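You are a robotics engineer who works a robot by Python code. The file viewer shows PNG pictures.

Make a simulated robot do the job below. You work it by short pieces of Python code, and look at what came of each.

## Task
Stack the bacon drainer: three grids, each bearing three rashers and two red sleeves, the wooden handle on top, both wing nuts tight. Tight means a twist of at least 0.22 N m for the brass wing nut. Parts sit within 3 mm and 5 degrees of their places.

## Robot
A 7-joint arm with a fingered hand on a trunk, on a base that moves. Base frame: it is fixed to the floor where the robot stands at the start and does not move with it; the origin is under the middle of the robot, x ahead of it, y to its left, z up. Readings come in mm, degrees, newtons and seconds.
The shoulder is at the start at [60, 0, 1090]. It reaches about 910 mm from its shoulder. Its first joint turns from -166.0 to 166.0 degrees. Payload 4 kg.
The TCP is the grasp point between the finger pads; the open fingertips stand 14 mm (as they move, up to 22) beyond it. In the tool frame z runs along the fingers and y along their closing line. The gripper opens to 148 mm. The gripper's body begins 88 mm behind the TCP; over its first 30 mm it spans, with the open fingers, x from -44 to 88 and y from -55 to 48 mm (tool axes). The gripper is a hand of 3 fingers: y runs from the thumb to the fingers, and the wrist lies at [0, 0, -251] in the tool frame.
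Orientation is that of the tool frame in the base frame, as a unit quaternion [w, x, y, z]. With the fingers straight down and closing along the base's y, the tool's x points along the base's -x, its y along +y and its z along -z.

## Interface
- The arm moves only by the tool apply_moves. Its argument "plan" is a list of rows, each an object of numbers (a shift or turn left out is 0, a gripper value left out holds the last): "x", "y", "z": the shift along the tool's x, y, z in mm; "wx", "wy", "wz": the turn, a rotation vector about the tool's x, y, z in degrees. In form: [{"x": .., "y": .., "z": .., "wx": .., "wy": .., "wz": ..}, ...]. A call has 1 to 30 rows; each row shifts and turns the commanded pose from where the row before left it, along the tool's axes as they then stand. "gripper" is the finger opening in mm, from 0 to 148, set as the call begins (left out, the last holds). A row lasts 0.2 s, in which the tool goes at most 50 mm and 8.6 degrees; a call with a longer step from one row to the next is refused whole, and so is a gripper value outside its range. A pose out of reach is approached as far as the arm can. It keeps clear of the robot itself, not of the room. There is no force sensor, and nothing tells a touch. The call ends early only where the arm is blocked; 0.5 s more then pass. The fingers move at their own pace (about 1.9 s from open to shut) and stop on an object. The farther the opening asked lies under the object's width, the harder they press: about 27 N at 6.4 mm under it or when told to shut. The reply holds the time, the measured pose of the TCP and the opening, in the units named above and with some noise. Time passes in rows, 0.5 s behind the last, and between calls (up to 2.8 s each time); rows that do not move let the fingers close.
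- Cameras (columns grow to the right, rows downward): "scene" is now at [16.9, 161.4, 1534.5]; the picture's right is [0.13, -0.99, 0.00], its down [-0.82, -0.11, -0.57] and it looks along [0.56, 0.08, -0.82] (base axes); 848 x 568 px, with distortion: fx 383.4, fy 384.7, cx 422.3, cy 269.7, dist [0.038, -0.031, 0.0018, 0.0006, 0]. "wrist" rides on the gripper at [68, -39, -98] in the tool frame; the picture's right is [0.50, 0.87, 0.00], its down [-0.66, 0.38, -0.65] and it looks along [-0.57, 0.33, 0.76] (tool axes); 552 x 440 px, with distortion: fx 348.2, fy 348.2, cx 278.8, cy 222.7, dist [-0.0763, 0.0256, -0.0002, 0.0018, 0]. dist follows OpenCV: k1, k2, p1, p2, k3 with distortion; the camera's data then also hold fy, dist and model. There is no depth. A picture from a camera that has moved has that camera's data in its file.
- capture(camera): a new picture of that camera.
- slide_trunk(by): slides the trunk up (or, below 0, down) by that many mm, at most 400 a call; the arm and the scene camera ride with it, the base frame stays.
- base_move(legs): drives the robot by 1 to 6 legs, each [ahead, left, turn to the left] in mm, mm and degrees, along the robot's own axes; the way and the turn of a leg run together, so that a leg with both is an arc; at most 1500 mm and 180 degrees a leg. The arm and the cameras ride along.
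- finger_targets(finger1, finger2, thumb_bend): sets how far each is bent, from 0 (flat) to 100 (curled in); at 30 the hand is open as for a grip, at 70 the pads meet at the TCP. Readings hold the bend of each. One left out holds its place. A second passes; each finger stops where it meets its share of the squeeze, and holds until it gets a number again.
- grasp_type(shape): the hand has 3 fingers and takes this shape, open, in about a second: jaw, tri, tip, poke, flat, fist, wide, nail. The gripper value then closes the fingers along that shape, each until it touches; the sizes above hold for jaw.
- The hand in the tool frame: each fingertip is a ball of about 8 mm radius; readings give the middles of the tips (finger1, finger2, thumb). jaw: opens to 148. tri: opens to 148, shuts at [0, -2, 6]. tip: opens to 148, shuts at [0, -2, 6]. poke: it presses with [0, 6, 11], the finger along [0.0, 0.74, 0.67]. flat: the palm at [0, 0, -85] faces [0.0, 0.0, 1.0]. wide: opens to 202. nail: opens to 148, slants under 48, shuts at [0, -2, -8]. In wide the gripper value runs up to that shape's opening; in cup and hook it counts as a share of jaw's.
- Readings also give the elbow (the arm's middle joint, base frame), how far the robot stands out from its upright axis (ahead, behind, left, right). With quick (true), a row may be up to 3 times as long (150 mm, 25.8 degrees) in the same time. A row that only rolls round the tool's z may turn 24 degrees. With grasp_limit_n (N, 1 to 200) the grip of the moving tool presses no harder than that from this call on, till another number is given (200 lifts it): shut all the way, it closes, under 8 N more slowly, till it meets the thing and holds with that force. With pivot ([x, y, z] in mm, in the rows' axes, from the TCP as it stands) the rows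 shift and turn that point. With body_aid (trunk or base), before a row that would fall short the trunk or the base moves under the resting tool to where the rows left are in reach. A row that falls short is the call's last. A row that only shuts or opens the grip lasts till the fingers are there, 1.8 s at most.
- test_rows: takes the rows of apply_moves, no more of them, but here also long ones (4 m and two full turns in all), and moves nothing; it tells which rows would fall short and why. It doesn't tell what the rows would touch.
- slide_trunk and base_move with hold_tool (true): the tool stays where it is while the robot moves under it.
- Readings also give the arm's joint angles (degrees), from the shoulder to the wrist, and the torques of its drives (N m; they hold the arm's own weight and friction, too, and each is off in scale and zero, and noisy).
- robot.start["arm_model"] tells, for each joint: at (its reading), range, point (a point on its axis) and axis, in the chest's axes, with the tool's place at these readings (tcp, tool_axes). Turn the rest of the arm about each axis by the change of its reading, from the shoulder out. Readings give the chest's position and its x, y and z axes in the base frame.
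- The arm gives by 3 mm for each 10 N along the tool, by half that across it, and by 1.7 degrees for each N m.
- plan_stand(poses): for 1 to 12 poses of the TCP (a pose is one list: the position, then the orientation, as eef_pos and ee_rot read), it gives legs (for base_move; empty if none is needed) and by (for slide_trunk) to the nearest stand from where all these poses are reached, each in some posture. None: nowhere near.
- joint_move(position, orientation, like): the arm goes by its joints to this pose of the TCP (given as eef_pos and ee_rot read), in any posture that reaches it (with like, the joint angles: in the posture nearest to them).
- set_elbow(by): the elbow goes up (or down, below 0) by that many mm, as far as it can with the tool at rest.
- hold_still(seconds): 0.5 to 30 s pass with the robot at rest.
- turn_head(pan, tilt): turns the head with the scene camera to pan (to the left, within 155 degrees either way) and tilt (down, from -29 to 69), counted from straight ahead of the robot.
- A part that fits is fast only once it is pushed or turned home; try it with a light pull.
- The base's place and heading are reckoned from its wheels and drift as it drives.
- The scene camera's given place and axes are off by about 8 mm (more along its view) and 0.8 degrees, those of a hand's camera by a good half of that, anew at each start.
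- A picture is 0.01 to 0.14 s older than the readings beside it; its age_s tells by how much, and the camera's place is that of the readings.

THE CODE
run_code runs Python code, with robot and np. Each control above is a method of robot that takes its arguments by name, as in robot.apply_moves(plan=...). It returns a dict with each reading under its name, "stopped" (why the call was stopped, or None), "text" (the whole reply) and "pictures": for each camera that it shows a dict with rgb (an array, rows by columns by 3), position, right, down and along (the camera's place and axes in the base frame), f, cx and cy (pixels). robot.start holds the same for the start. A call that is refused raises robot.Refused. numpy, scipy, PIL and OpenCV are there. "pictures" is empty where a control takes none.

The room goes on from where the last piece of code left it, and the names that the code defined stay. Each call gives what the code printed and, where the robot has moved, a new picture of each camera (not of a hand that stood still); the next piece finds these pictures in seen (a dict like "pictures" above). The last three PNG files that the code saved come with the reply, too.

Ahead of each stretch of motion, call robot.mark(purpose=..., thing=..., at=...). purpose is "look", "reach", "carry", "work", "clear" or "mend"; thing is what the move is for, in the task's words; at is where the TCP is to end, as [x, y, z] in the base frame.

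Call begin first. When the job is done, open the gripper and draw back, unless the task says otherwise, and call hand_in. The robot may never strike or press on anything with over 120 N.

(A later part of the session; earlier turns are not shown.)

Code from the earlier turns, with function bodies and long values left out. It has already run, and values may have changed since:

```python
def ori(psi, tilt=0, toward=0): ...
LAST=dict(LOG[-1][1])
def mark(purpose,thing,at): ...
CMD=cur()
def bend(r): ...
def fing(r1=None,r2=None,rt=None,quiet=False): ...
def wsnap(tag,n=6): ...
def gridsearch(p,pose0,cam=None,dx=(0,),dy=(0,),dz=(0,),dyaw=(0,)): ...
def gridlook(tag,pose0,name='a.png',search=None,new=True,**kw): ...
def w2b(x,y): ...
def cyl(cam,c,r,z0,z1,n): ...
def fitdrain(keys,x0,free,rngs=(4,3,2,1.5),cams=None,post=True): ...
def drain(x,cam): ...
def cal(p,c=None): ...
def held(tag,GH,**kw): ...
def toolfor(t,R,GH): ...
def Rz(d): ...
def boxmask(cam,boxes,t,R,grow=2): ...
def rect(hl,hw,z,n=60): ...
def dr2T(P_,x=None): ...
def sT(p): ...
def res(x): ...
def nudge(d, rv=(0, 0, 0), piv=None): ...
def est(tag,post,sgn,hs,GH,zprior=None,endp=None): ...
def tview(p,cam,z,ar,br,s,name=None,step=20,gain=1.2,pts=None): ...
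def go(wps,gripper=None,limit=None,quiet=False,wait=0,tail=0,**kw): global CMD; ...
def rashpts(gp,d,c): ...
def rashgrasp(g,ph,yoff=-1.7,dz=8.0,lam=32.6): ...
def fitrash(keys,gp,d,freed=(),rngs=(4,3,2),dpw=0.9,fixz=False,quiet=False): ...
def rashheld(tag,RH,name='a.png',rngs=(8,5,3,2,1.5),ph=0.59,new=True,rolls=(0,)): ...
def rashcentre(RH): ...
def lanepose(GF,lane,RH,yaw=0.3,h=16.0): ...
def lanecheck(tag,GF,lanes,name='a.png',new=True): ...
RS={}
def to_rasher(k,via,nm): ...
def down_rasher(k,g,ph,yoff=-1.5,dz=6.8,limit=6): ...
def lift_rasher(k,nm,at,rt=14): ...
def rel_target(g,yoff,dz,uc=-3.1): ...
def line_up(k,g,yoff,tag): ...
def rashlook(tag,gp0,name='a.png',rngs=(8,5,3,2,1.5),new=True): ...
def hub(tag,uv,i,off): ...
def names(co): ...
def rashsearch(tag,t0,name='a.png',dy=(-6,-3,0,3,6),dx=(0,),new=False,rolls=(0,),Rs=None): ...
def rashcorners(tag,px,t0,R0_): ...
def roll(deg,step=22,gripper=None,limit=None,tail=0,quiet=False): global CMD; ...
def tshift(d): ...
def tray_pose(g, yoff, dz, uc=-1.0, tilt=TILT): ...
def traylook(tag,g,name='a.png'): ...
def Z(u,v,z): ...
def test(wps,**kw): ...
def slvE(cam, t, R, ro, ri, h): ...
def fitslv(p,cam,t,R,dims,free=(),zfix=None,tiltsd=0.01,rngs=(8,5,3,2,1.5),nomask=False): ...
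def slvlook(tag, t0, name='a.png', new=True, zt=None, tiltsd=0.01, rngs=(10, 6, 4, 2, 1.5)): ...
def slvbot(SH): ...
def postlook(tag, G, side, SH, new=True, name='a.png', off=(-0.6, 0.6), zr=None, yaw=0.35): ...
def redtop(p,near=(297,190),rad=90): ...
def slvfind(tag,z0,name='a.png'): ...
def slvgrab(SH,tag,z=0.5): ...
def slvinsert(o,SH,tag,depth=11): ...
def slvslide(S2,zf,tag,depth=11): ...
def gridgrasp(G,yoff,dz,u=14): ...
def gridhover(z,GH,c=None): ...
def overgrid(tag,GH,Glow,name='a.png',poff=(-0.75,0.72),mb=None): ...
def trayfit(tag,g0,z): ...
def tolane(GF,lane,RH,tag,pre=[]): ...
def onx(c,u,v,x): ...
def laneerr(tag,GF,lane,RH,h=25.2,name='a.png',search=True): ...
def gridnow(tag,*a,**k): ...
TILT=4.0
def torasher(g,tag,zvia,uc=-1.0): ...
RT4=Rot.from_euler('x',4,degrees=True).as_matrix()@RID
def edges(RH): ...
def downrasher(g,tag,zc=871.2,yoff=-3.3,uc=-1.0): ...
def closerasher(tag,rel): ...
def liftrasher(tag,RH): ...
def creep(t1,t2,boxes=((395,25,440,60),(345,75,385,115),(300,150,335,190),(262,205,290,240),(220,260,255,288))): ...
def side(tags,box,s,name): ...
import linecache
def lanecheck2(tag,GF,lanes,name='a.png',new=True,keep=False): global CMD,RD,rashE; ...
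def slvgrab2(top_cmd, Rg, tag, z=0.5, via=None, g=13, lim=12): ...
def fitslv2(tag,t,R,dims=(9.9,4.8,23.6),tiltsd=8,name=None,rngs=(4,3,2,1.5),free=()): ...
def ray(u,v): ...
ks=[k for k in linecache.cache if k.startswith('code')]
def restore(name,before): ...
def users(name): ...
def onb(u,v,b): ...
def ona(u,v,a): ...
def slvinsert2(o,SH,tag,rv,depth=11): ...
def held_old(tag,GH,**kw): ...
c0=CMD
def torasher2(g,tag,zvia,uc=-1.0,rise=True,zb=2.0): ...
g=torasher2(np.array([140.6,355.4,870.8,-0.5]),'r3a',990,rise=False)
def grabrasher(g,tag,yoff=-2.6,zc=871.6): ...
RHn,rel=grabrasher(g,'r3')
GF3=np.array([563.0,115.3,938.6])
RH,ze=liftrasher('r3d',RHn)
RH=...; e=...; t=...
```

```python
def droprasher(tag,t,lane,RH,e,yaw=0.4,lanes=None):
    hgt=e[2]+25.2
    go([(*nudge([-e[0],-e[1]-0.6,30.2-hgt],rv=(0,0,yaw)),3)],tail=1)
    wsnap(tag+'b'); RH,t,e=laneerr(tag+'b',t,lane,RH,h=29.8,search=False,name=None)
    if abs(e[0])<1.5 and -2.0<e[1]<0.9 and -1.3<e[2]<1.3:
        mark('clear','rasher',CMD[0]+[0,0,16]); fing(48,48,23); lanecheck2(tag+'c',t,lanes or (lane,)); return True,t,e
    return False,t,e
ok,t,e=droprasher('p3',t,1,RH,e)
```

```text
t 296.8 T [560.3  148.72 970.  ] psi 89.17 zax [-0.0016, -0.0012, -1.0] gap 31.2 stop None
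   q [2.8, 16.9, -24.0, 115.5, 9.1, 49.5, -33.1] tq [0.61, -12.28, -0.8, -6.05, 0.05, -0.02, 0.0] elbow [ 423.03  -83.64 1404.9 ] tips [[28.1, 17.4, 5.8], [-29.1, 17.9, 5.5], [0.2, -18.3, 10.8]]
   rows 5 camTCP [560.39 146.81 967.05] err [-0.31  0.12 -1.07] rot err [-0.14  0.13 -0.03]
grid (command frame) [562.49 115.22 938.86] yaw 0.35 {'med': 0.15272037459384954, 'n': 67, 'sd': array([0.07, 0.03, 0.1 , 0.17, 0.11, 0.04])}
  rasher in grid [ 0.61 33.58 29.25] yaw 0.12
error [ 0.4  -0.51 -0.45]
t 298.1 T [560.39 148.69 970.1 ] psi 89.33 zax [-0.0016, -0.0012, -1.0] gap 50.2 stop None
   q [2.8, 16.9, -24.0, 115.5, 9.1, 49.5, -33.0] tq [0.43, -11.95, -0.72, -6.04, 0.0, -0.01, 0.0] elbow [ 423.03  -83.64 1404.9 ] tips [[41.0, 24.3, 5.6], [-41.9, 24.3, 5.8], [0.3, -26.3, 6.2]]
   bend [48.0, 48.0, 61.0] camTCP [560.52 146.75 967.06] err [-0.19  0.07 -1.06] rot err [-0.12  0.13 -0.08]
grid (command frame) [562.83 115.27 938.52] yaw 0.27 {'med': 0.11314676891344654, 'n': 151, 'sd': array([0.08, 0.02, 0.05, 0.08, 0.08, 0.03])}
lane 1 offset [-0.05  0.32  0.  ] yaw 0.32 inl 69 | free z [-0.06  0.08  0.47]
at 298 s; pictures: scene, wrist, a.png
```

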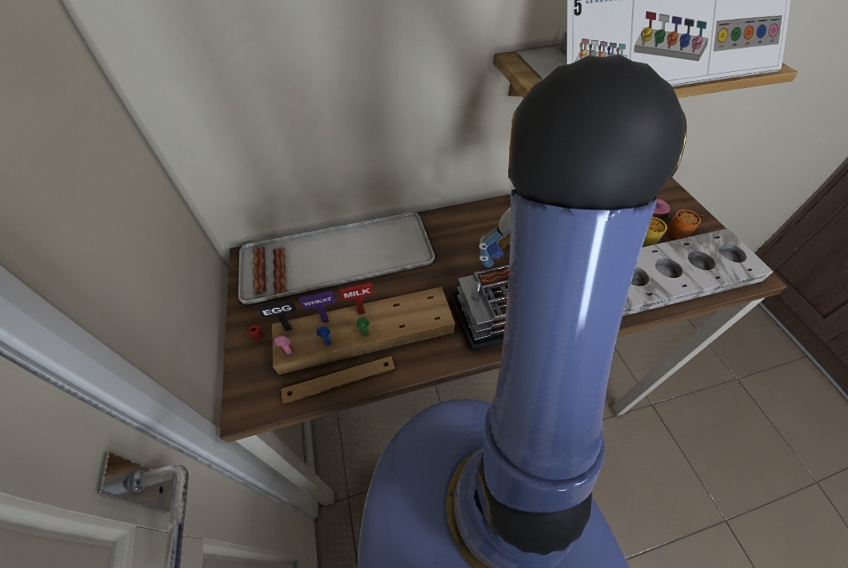

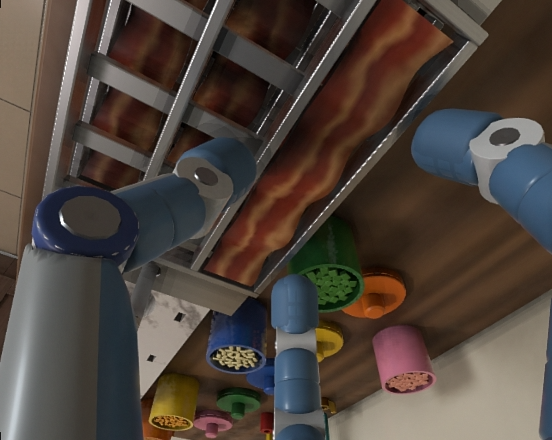

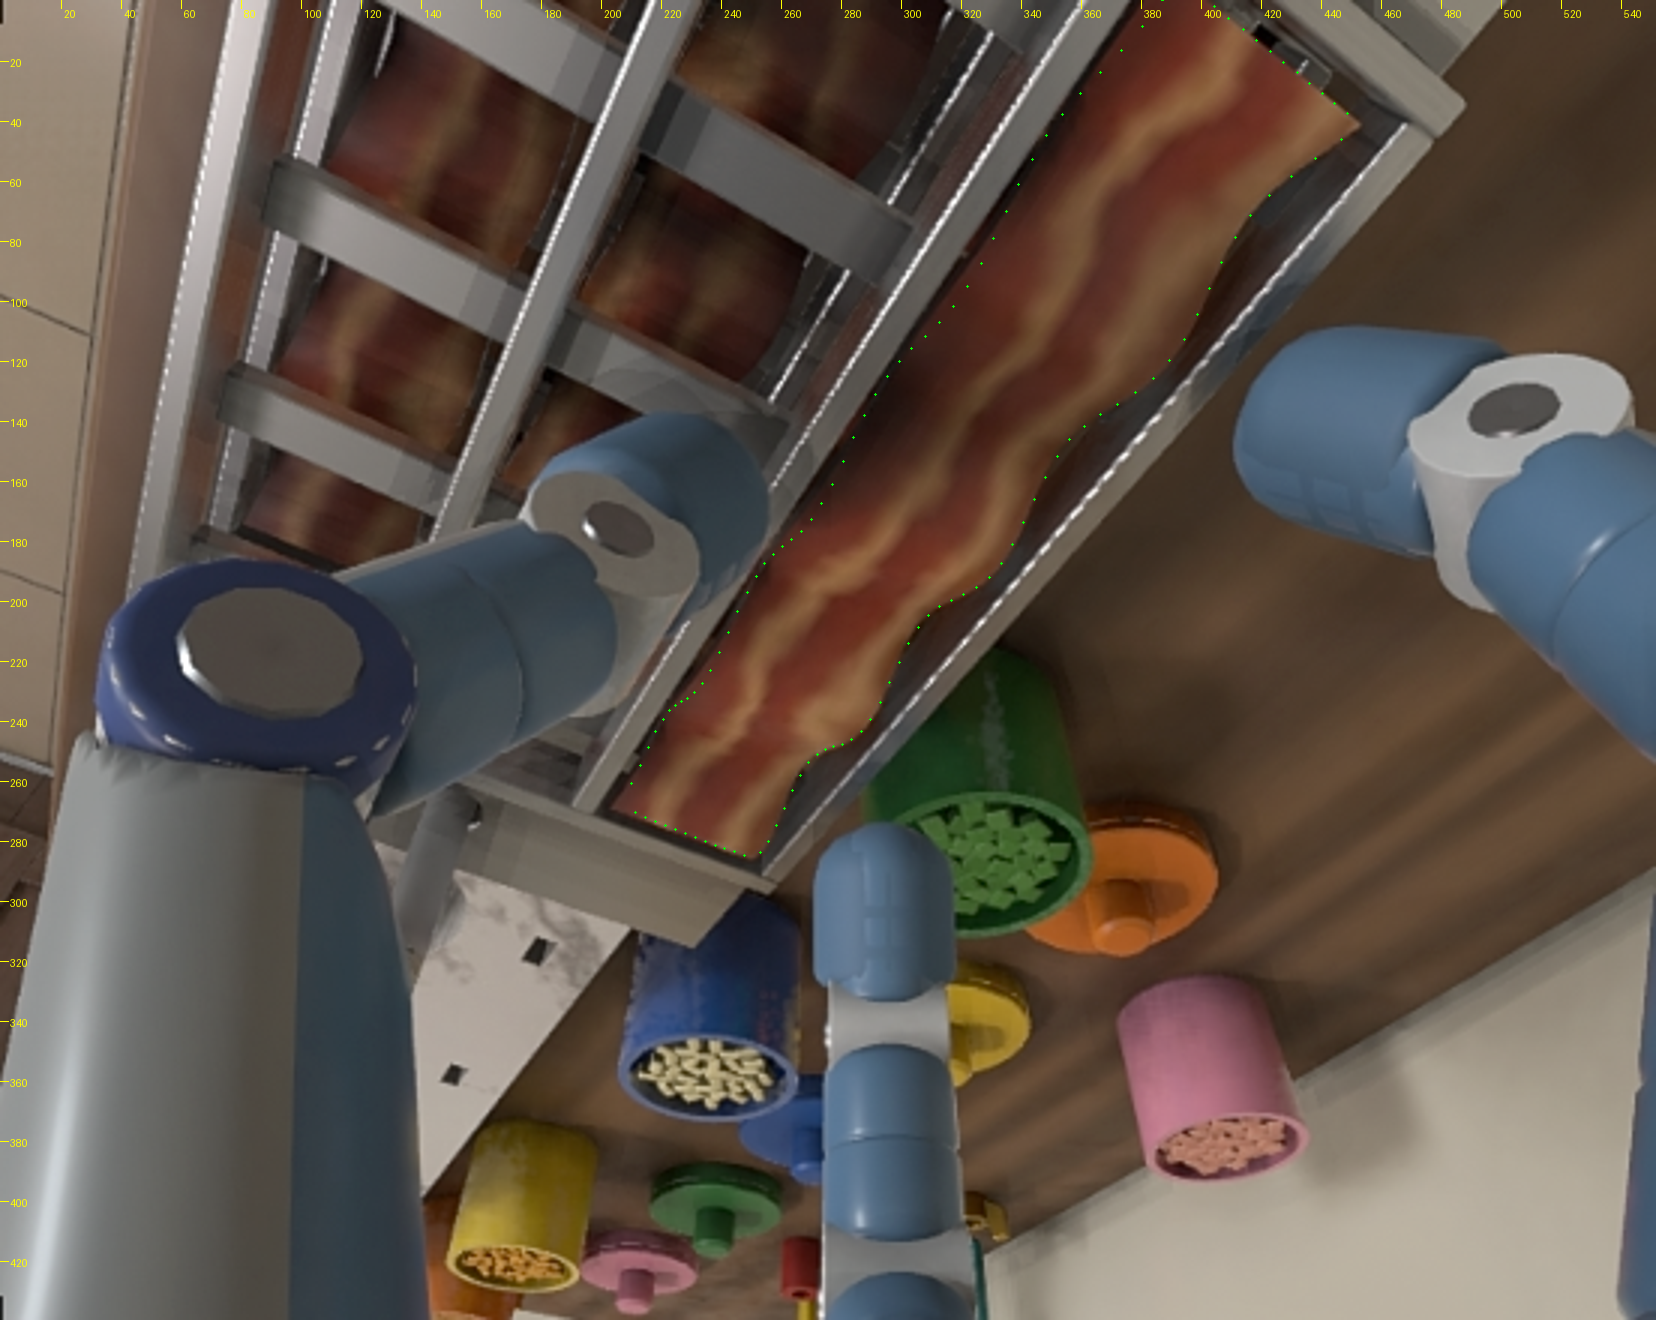

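```python
for k_,r_ in [('r3a',2),('r3b',2),('r3a',1),('r3b',1)]:
    print(k_,r_,trayfit(k_,RS[r_][0],872.6))
def torasher3(g,tag,zvia,uc=-1.0,zb=2.0,dry=False):
    tg,tR=tray_pose(g,-2.8,9.6,uc=uc,tilt=TILT); tg=tg+[0,0,zb]; c0=CMD
    wps=[(c0[0]+[-2,8,16],c0[1],12),(np.array([520,max(225,c0[0][1]+70),zvia]),ori(65),35),(np.array([360,320,960.]),ori(30),46),(tg+[50,-6,46],ori(g[3]+5,3,-90),46),(tg+[2,0,22],tR,25),(tg+[0,0,13],tR,8)]
    if dry: return test(wps+[(tg,tR,8)])
    mark('reach','rasher',tg)
    go(wps,gripper=50,limit=9,quiet=True)
    fing(None,None,25)
    return traylook(tag,g)
torasher3(np.array([55.5,354.6,870.8,-1.0]),'x',992,dry=True)
g=torasher3(np.array([99.0,340.3,870.8,0.3]),'r2a',992)
```

```text
r3a 2 (array([ 99.41, 339.54, 872.6 ,   0.69]), np.int64(36))
r3b 2 (array([ 99.27, 338.76, 872.6 ,   0.57]), np.int64(31))
r3a 1 (array([ 55.97, 355.61, 872.6 ,  -0.64]), np.int64(46))
r3b 1 (array([ 55.89, 354.22, 872.6 ,  -0.89]), np.int64(44))
22 every row is in reach
t 303.2 T [ 94.79 341.09 894.7 ] psi 0.36 zax [-0.069, -0.0022, -0.9976] gap 37.0 stop None
   q [-27.0, 59.7, 2.5, 51.5, 1.4, 67.0, -62.2] tq [0.44, -23.06, 0.9, -7.2, 0.07, -0.03, -0.02] elbow [ 259.81   64.38 1230.3 ] tips [[28.4, 16.8, 6.1], [-28.9, 16.1, 6.4], [-0.7, -26.9, 6.4]]
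   bend [56.0, 57.0, 60.0] camTCP [ 93.15 340.07 894.75] err [-2.32  1.16 -0.72] rot err [-0.12 -0.13 -0.03]
code19:20: RuntimeWarning: invalid value encountered in cast
  ui=np.clip(uv.round().astype(int),0,[g.shape[1]-1,g.shape[0]-1]); ok&=~p['fm'][ui[:,1],ui[:,0]]
rasher [101.36 337.8  872.63   0.64] inl 52 | in tool [ 1.49 -6.09 22.57] | meas-cmd [-3.72  0.76 -0.82] [-0.12 -0.13 -0.03]
at 303 s; pictures: scene, wrist, a.png
```

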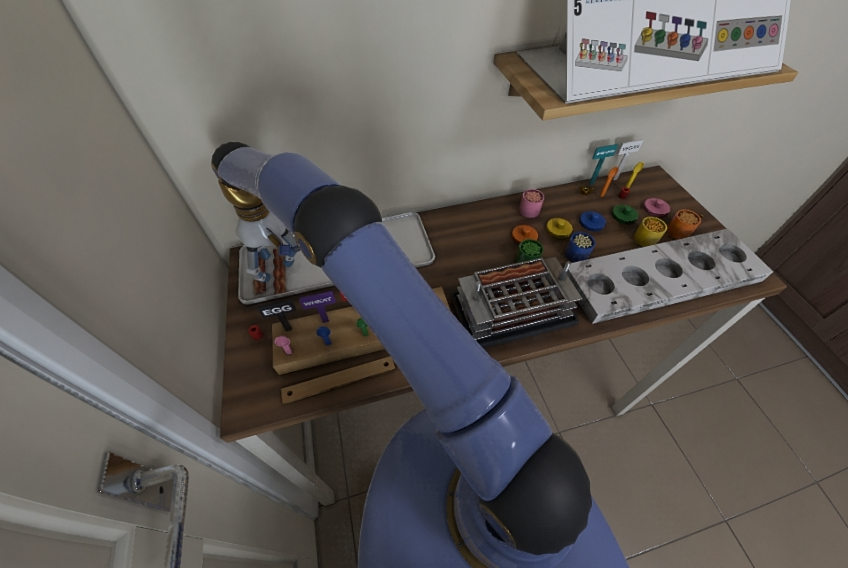

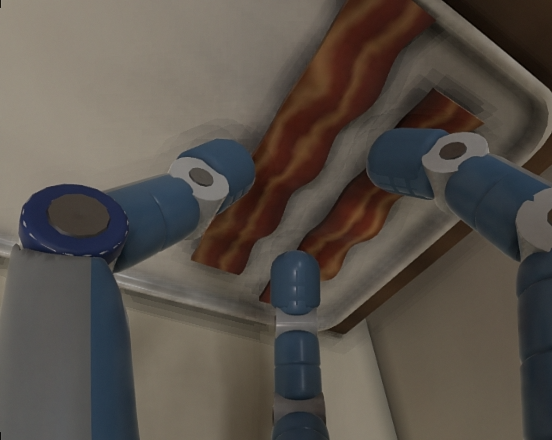

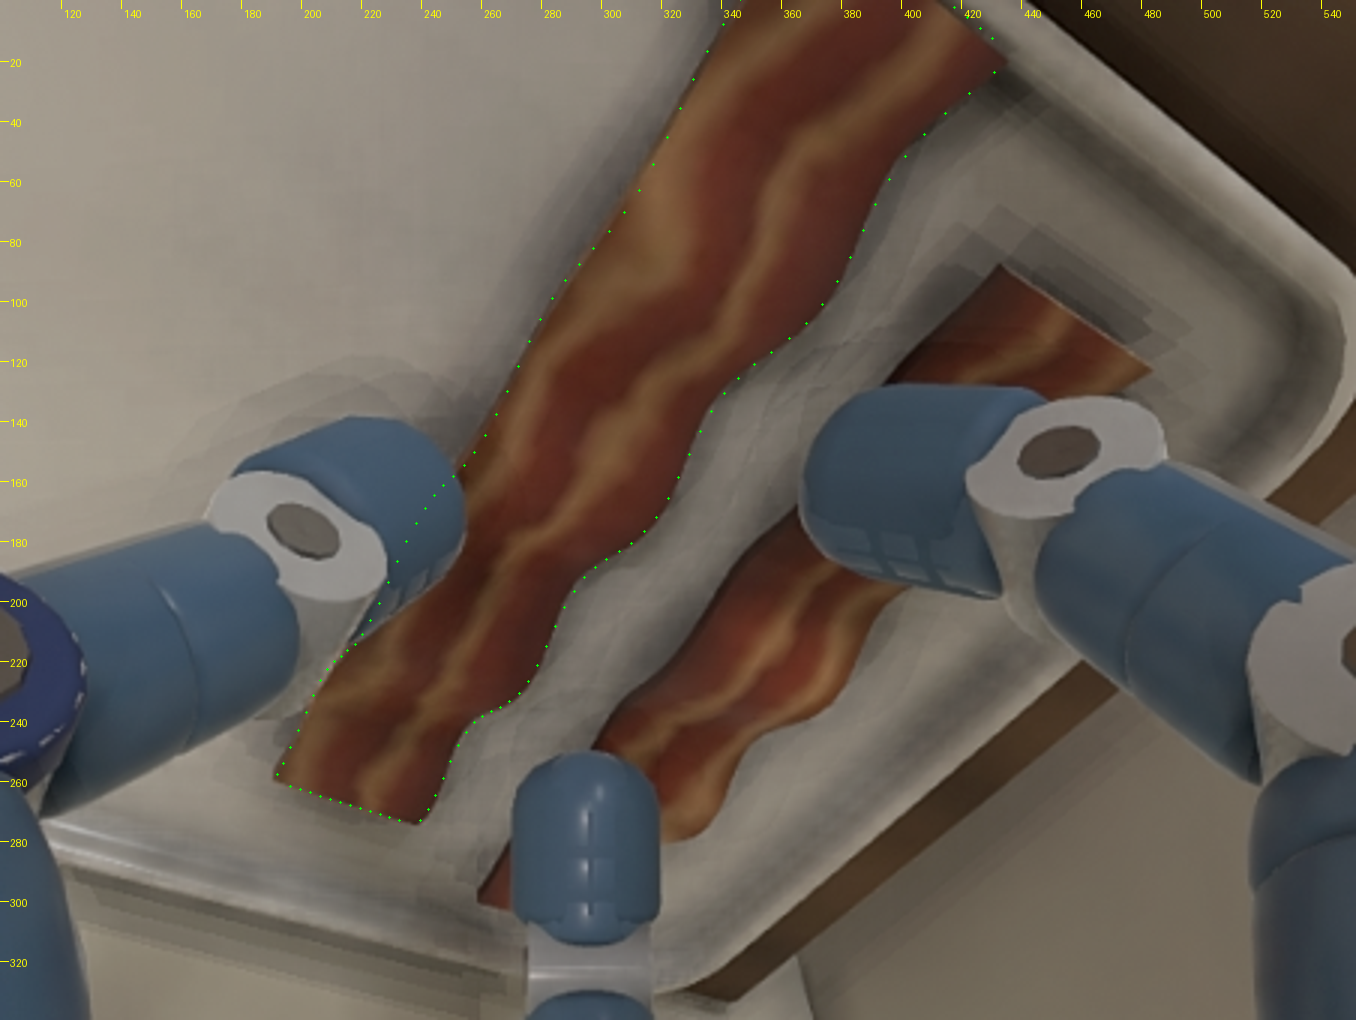

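```python
RHn,rel=grabrasher(g,'r2',yoff=-3.3)
```

```text
move [  1.86  -2.48 -13.65]
t 304.7 T [ 96.61 337.65 882.5 ] psi 0.94 zax [-0.0684, 0.0021, -0.9977] gap 37.0 stop None
   q [-26.9, 59.6, 2.5, 54.3, 1.4, 64.3, -62.0] tq [0.21, -22.58, 0.82, -7.27, 0.04, 0.0, -0.01] elbow [ 261.39   67.36 1228.3 ] tips [[28.4, 16.8, 6.1], [-28.9, 16.1, 6.4], [-0.7, -26.9, 6.4]]
   rows 6 camTCP [ 96.67 338.13 881.16] err [-0.66  1.7  -0.66] rot err [ 0.1  -0.06 -0.14]
rasher [101.28 338.75 871.97   0.58] inl 62 | in tool [-1.95 -3.22  9.75] | meas-cmd [-2.06  1.3  -0.76] [ 0.1  -0.06 -0.14]
t 306.0 T [ 96.75 337.4  883.5 ] psi 0.94 zax [-0.0644, 0.0015, -0.9979] gap 31.0 stop None
   q [-26.9, 59.5, 2.4, 54.2, 1.3, 64.5, -61.9] tq [-0.84, -19.71, 1.68, -5.71, 0.46, -0.19, 0.02] elbow [ 262.58   60.99 1229.2 ] tips [[28.9, 17.9, 6.1], [-28.1, 18.3, 6.5], [0.2, -18.3, 9.3]]
   bend [56.0, 56.0, 68.0] camTCP [ 98.12 337.59 881.57] err [ 0.79  1.16 -0.25] rot err [ 0.06 -0.25 -0.27]
rasher in tool [-2.15  1.86 12.3 ] axis [-1.0, -0.005, 0.003] roll 4.1 inl 58 {'med': 0.20878980829612256, 'n': 80, 'sd': array([0.03, 0.11, 0.29, 0.47, 0.27, 0.12])}
   finger-side edge [27.94 13.97 13.08] [-28.05  13.7   13.23] thumb-side [  0.05 -10.1   11.43]
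at 306 s; pictures: scene, wrist, a.png
```

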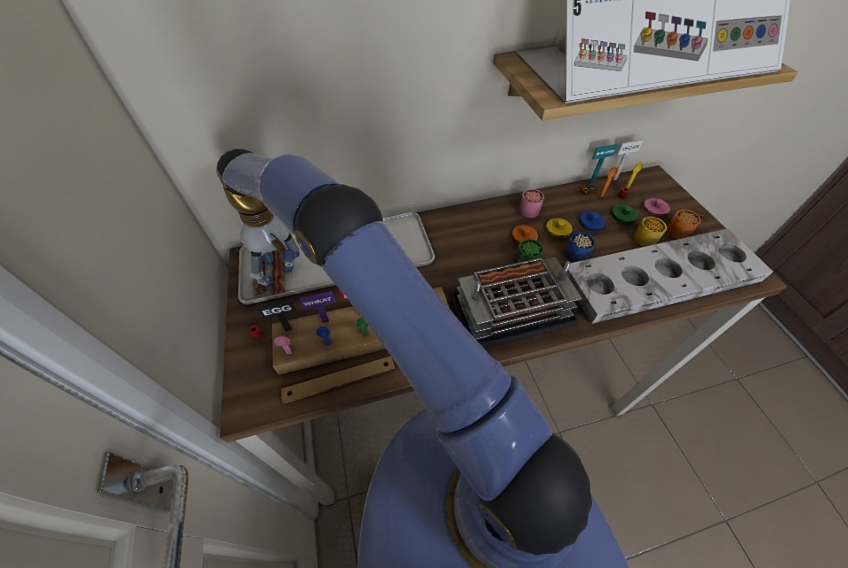

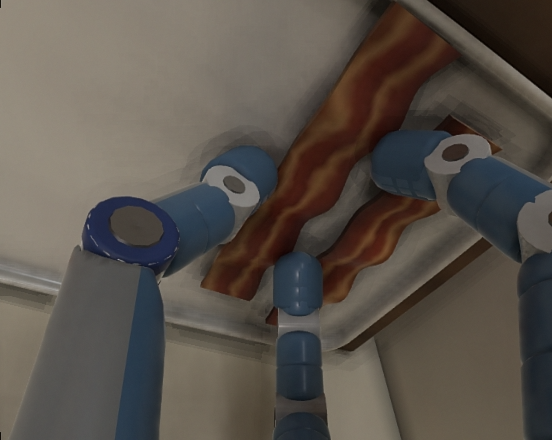

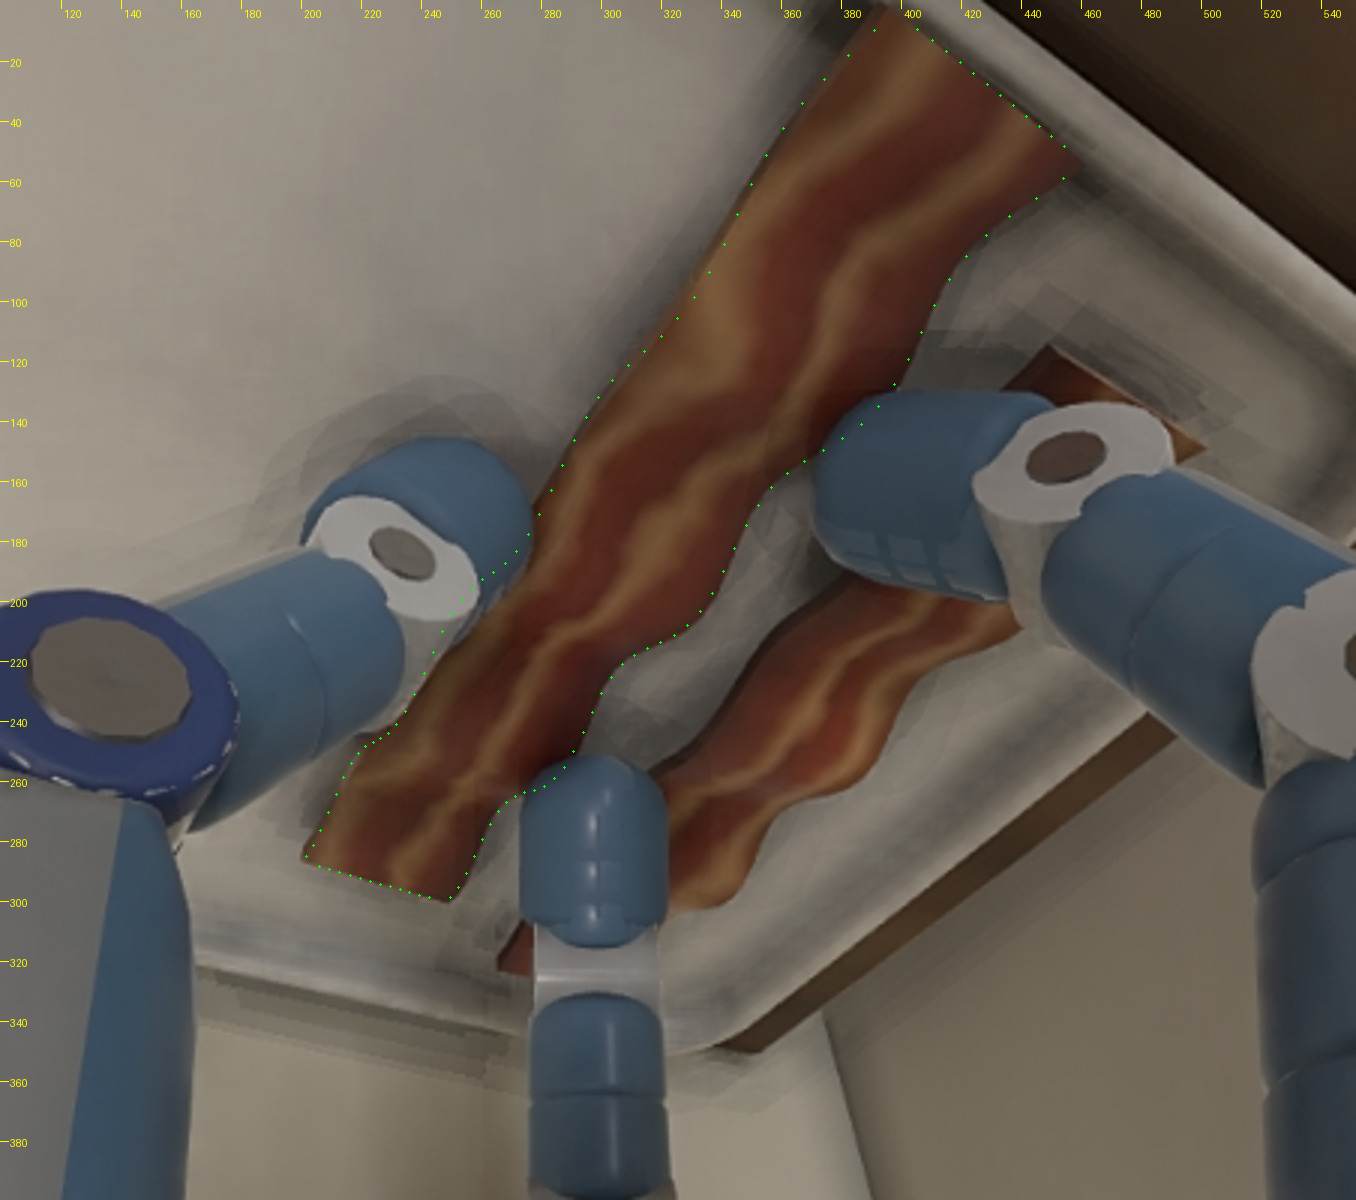

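```python
mark('carry','rasher',(561,113,968))
RH,ze=liftrasher('r2d',RHn)
if ze<14.1 and abs(RH[0][1]-1.8)<1.5:
    RH,t,e=tolane(GF3,0,RH,'p2',pre=[(np.array([350,338,938.]),ori(12,2,-90),40),(np.array([480,300,980.]),ori(40),38)])
    print(e); edges(RH)
```

```text
t 307.6 T [119.18 337.63 903.5 ] psi 0.94 zax [-0.0684, 0.0021, -0.9977] gap 29.5 stop None
   q [-24.8, 55.6, 2.7, 57.9, 1.4, 64.7, -63.7] tq [0.88, -22.42, 0.79, -7.15, 0.01, 0.02, -0.07] elbow [ 276.62   59.14 1250.2 ] tips [[29.2, 20.9, 6.8], [-28.5, 20.3, 7.3], [-0.8, -13.0, 6.3]]
   rows 7 camTCP [118.49 338.99 903.16] err [-0.84  2.57 -2.66] rot err [ 0.07 -0.02 -0.23]
rasher in tool [-2.18  6.23 11.19] axis [-1.0, -0.006, 0.006] roll 11.9 inl 48 {'med': 0.09372021580100524, 'n': 62, 'sd': array([0.03, 0.15, 0.28, 0.32, 0.25, 0.12])}
   finger-side edge [27.94 18.16 13.46] [-28.05  17.82  13.82] thumb-side [ 0.05 -5.5   8.71]
at 308 s; pictures: scene, wrist, a.png
```

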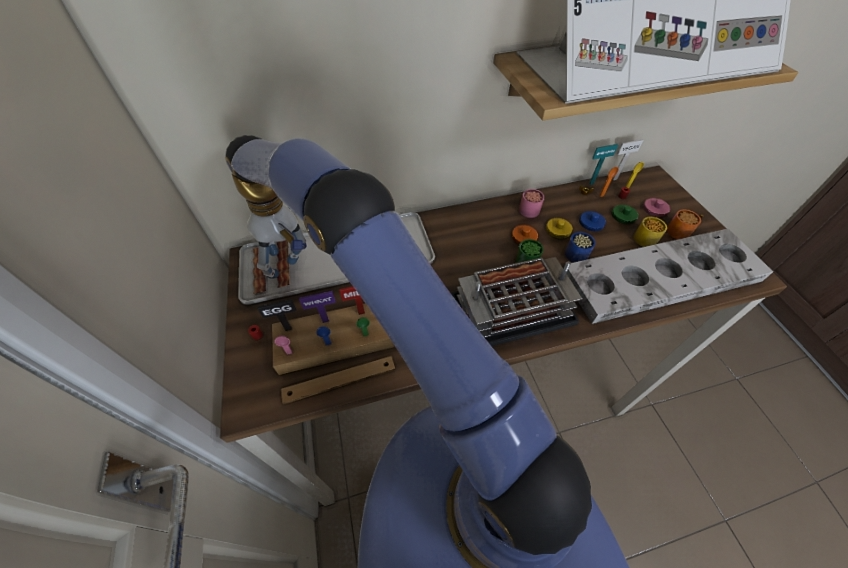

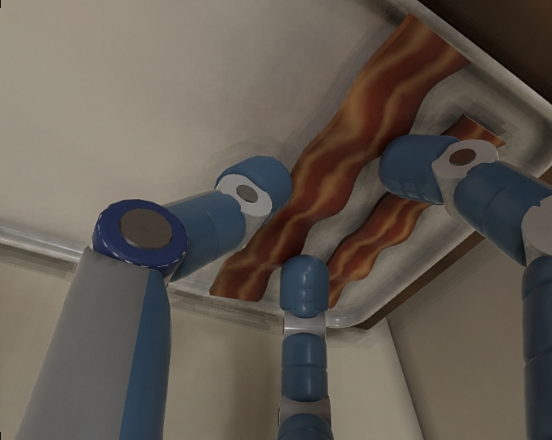

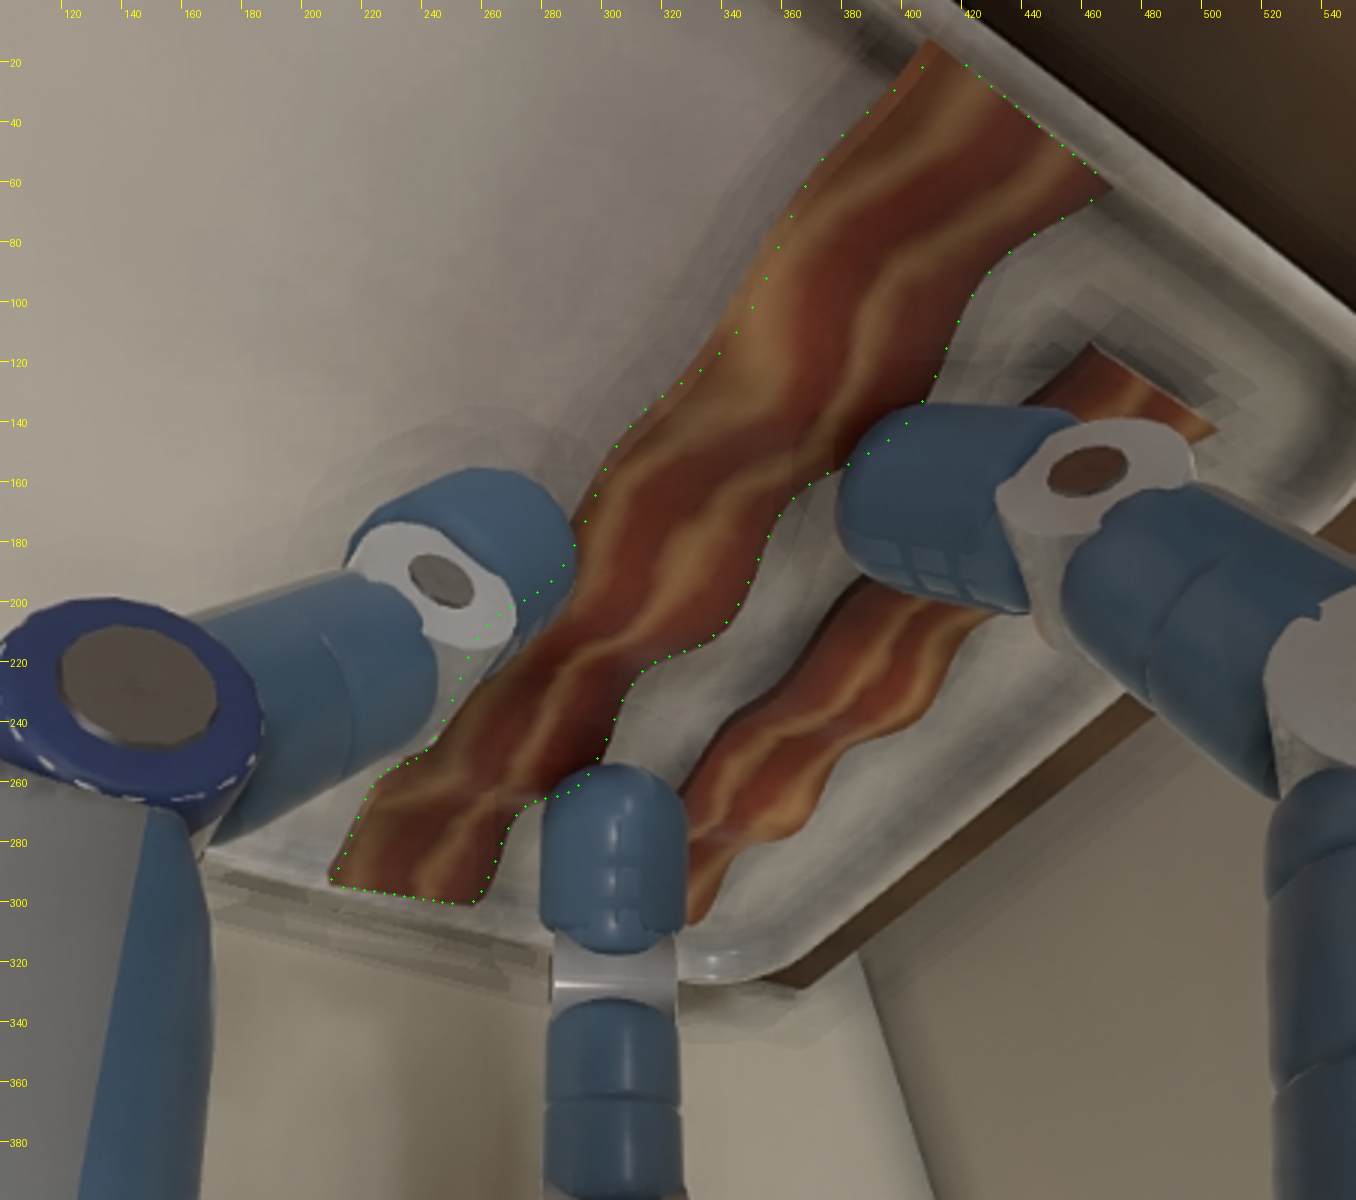

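```python
go([(np.array([365,336,918.]),ori(10,2,-90),36)],tail=1,quiet=True); print(LAST['fingertips'])
RHb=rashsearch('r2e',RH[0],dy=(-1.5,0,1.5,3),new=True,Rs=RH[1],rolls=(0,4)); edges(RHb)
_=rashsearch('r7d',(0,8,11),dy=(-1.5,0,1.5,3),Rs=RH[1],rolls=(0,4),name=None); edges(_)
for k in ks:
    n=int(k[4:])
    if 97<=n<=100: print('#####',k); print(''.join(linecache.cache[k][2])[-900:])
```

```text
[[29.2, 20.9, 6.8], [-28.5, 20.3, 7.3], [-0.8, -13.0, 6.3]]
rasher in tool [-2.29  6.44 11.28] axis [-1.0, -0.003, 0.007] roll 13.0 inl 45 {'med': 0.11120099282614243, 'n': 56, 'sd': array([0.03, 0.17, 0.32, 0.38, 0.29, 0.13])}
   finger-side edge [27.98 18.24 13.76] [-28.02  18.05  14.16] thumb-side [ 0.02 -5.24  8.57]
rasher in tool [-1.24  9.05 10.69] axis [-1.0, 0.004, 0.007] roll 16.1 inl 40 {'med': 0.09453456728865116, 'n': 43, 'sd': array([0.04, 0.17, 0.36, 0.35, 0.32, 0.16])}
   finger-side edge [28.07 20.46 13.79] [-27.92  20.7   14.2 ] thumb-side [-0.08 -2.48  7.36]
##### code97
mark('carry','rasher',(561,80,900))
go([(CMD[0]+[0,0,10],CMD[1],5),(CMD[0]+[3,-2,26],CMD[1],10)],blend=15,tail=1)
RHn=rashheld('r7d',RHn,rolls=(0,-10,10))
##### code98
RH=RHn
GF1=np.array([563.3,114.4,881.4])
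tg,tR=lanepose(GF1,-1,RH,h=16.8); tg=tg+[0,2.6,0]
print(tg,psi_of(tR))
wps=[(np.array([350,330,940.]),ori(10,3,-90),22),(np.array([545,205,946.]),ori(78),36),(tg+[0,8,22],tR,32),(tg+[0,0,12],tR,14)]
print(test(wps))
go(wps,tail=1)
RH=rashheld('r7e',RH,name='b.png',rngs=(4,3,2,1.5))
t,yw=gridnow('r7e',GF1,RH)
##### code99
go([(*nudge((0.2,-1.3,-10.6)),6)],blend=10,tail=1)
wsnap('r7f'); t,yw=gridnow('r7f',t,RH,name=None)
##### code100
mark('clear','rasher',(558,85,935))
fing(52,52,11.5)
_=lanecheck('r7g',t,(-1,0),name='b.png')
at 310 s; pictures: scene, wrist, a.png
```

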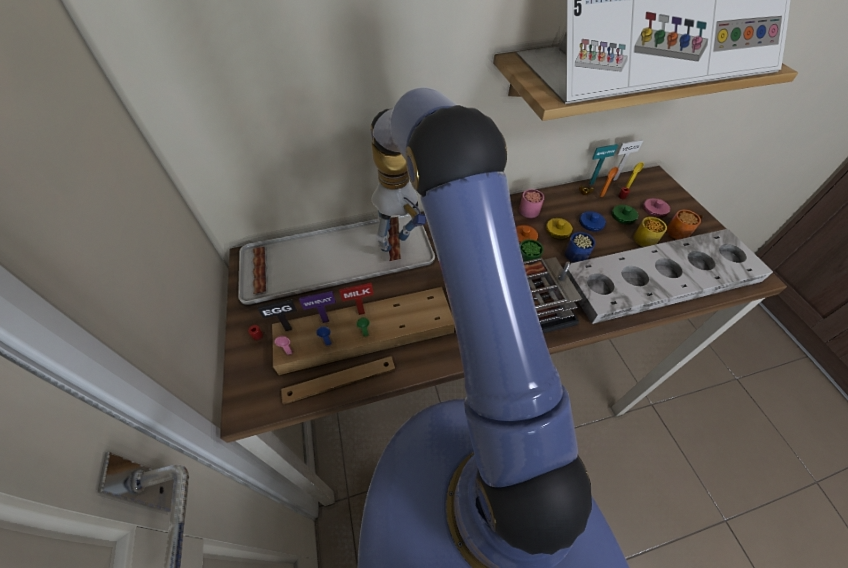

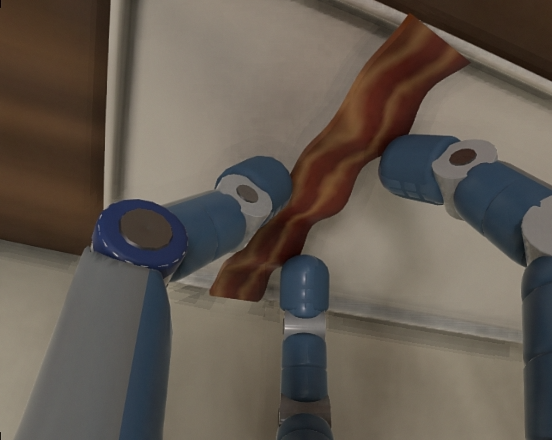

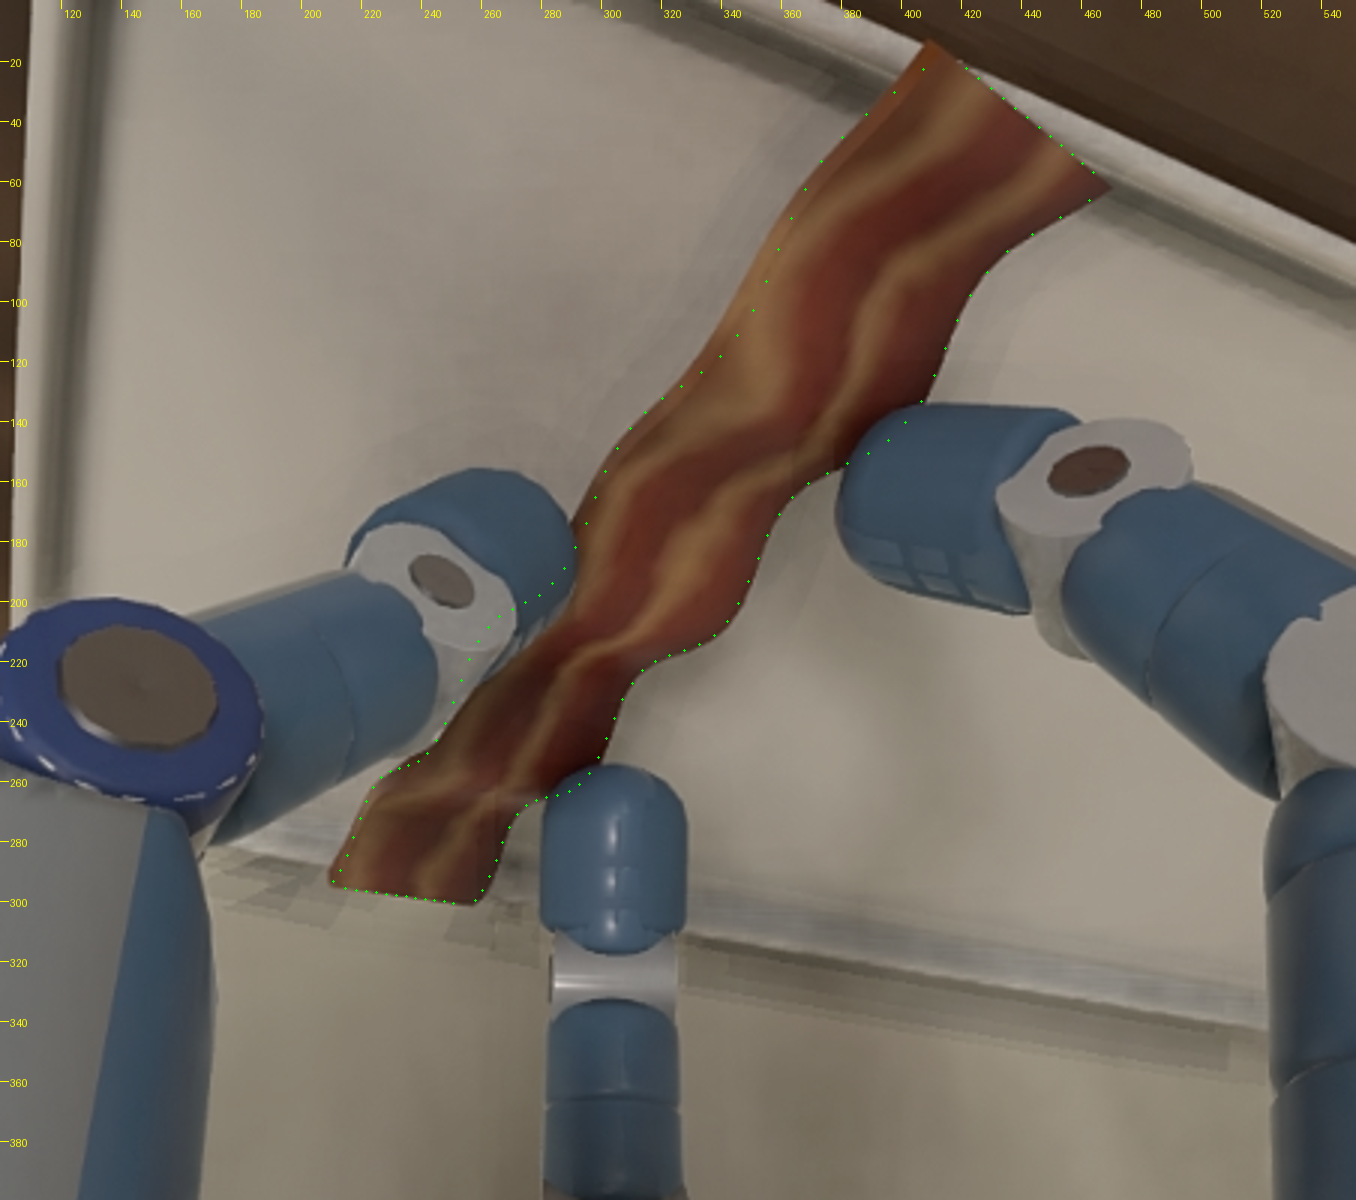

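```python
RH=RHb
RH,t,e=tolane(GF3+[0,-1.0,-1.5],0,RH,'p2',pre=[(np.array([470,305,972.]),ori(38),36)])
print(e); edges(RH)
```

```text
t 313.6 T [556.55 108.81 971.1 ] psi 89.74 zax [-0.0016, -0.0012, -1.0] gap 29.5 stop None
   q [3.6, 10.9, -24.0, 122.9, 5.9, 47.4, -31.9] tq [0.0, -9.68, -0.49, -6.21, 0.07, -0.04, -0.02] elbow [ 419.72 -117.34 1414.7 ] tips [[29.2, 20.9, 6.8], [-28.5, 20.3, 7.3], [-0.8, -13.0, 6.3]]
   rows 16 camTCP [557.85 107.64 970.72] err [-1.51 -0.69 -2.28] rot err [-0.08 -0.07 -0.33]
rasher in tool [-2.35  6.52 11.19] axis [-1.0, -0.003, 0.006] roll 12.8 inl 62 {'med': 0.1773052226475873, 'n': 72, 'sd': array([0.03, 0.14, 0.29, 0.36, 0.27, 0.13])}
grid (command frame) [565.09 116.12 939.99] yaw 0.22 {'med': 0.10924374795270327, 'n': 98, 'sd': array([0.04, 0.04, 0.12, 0.13, 0.14, 0.05])}
  rasher in grid [-1.98 -1.72 33.1 ] yaw -0.21
[-2.01 -1.74  7.9 ]
   finger-side edge [27.98 18.31 13.66] [-28.02  18.16  14.01] thumb-side [ 0.02 -5.17  8.52]
at 314 s; pictures: scene, wrist, a.png
```

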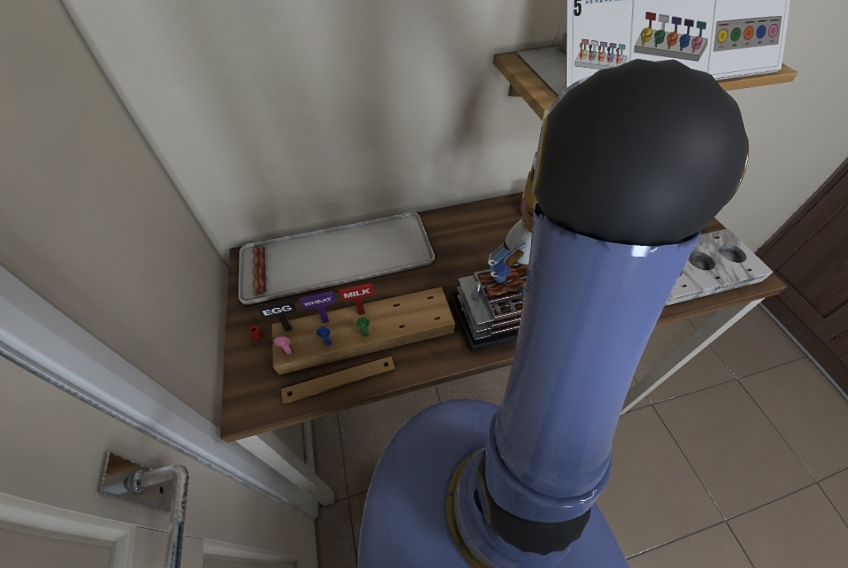

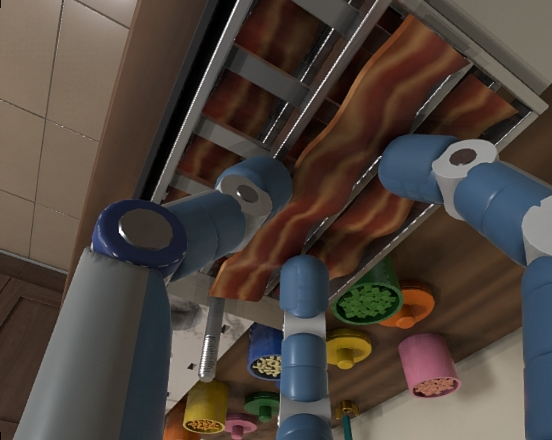

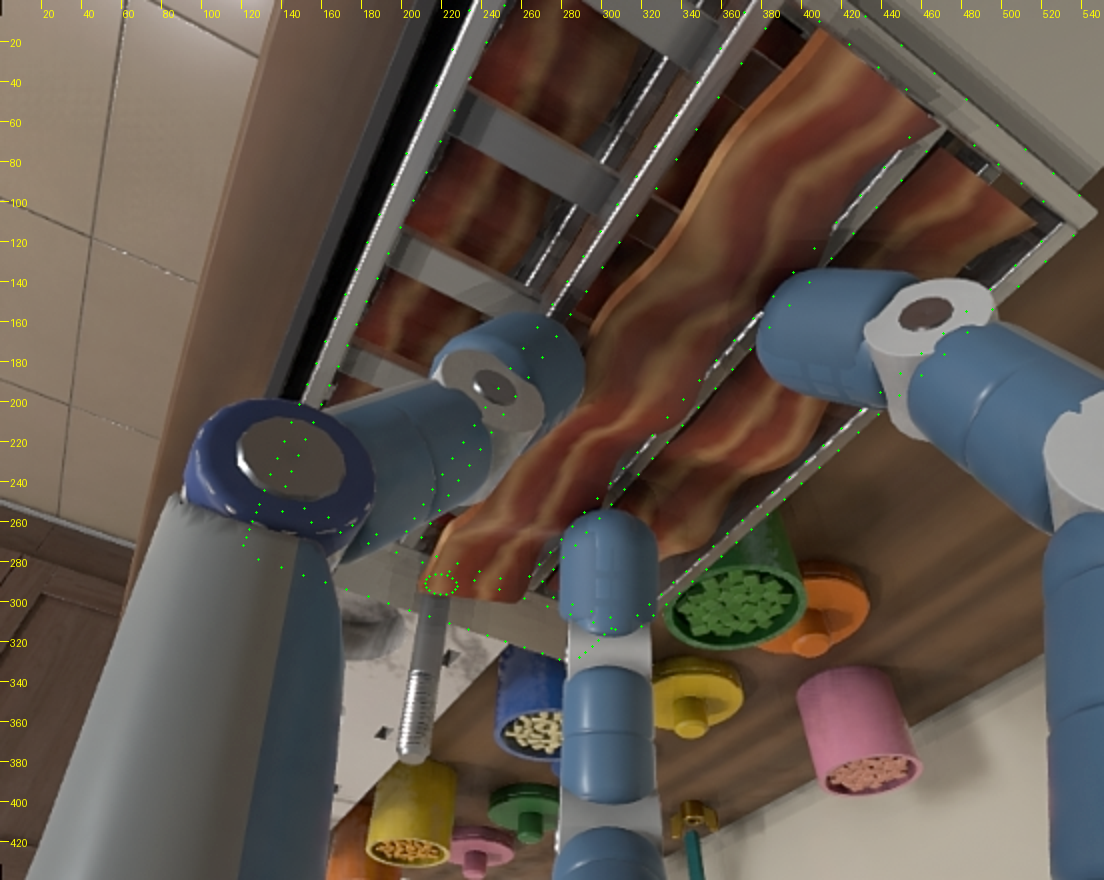

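```python
go([(*nudge([1.7,0.8,-6.8],rv=(0,0,0.2)),3.5)],tail=1)
wsnap('p2b'); RH,t,e=laneerr('p2b',t,0,RH,h=26.0,search=False,name=None)
if abs(e[0])<1.5 and -1.8<e[1]<0.3 and -1.3<e[2]<1.5:
    mark('clear','rasher',CMD[0]+[0,0,16]); fing(48,48,15); lanecheck2('p2c',t,(0,1))
```

```text
t 314.6 T [559.89 109.2  967.1 ] psi 89.42 zax [0.0012, -0.0016, -1.0] gap 29.5 stop None
   q [4.2, 11.8, -23.9, 122.8, 6.5, 46.7, -33.2] tq [0.39, -10.88, -0.28, -5.74, 0.01, 0.0, 0.0] elbow [ 423.42 -112.05 1414.7 ] tips [[29.2, 20.9, 6.8], [-28.5, 20.3, 7.3], [-0.8, -13.0, 6.3]]
   rows 5 camTCP [561.66 109.28 965.15] err [ 0.59  0.14 -1.05] rot err [-0.04 -0.07 -0.05]
grid (command frame) [563.86 115.92 938.51] yaw 0.29 {'med': 0.10614076922555, 'n': 87, 'sd': array([0.05, 0.03, 0.12, 0.14, 0.13, 0.06])}
  rasher in grid [ 0.98 -0.76 27.79] yaw 0.20
error [ 0.88 -0.72  1.79]
at 315 s; pictures: scene, wrist
```

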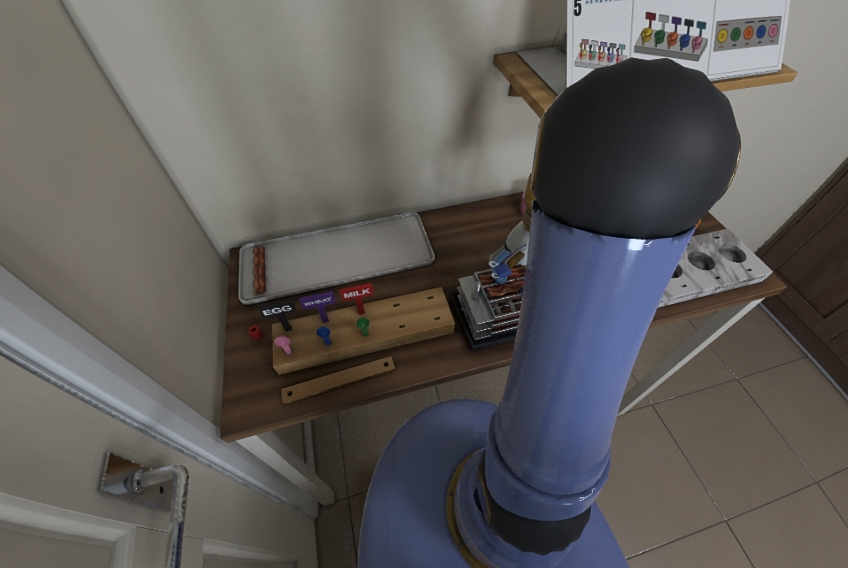

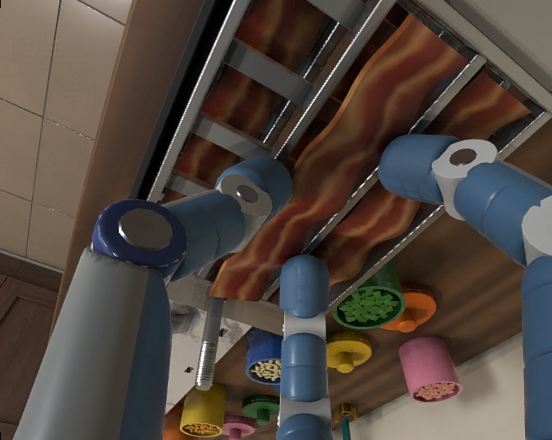

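```python
mark('clear','rasher',CMD[0]+[0,0,16]); fing(48,48,15); _=lanecheck2('p2c',t,(0,1))
```

```text
t 315.9 T [559.86 109.11 967.1 ] psi 89.42 zax [0.0012, -0.0016, -1.0] gap 42.3 stop None
   q [4.2, 11.8, -23.9, 122.8, 6.5, 46.7, -33.1] tq [0.35, -10.34, -0.28, -5.91, -0.01, -0.02, -0.01] elbow [ 423.22 -112.   1411.9 ] tips [[41.9, 24.1, 5.6], [-42.0, 24.1, 5.9], [-0.3, -15.1, 5.3]]
   bend [48.0, 48.0, 66.0] camTCP [561.66 109.25 965.24] err [ 0.6   0.11 -0.96] rot err [-0.05 -0.06 -0.06]
grid (command frame) [564.22 115.96 938.41] yaw 0.27 {'med': 0.14258029633017724, 'n': 161, 'sd': array([0.05, 0.03, 0.07, 0.09, 0.08, 0.05])}
lane 0 offset [ 0.39 -0.47  0.  ] yaw 0.03 inl 71 | free z [ 0.38 -0.67  0.35]
lane 1 offset [-0.03  0.74  0.  ] yaw 0.29 inl 44 | free z [-0.01  0.12  0.88]
at 316 s; pictures: scene, wrist, a.png
```

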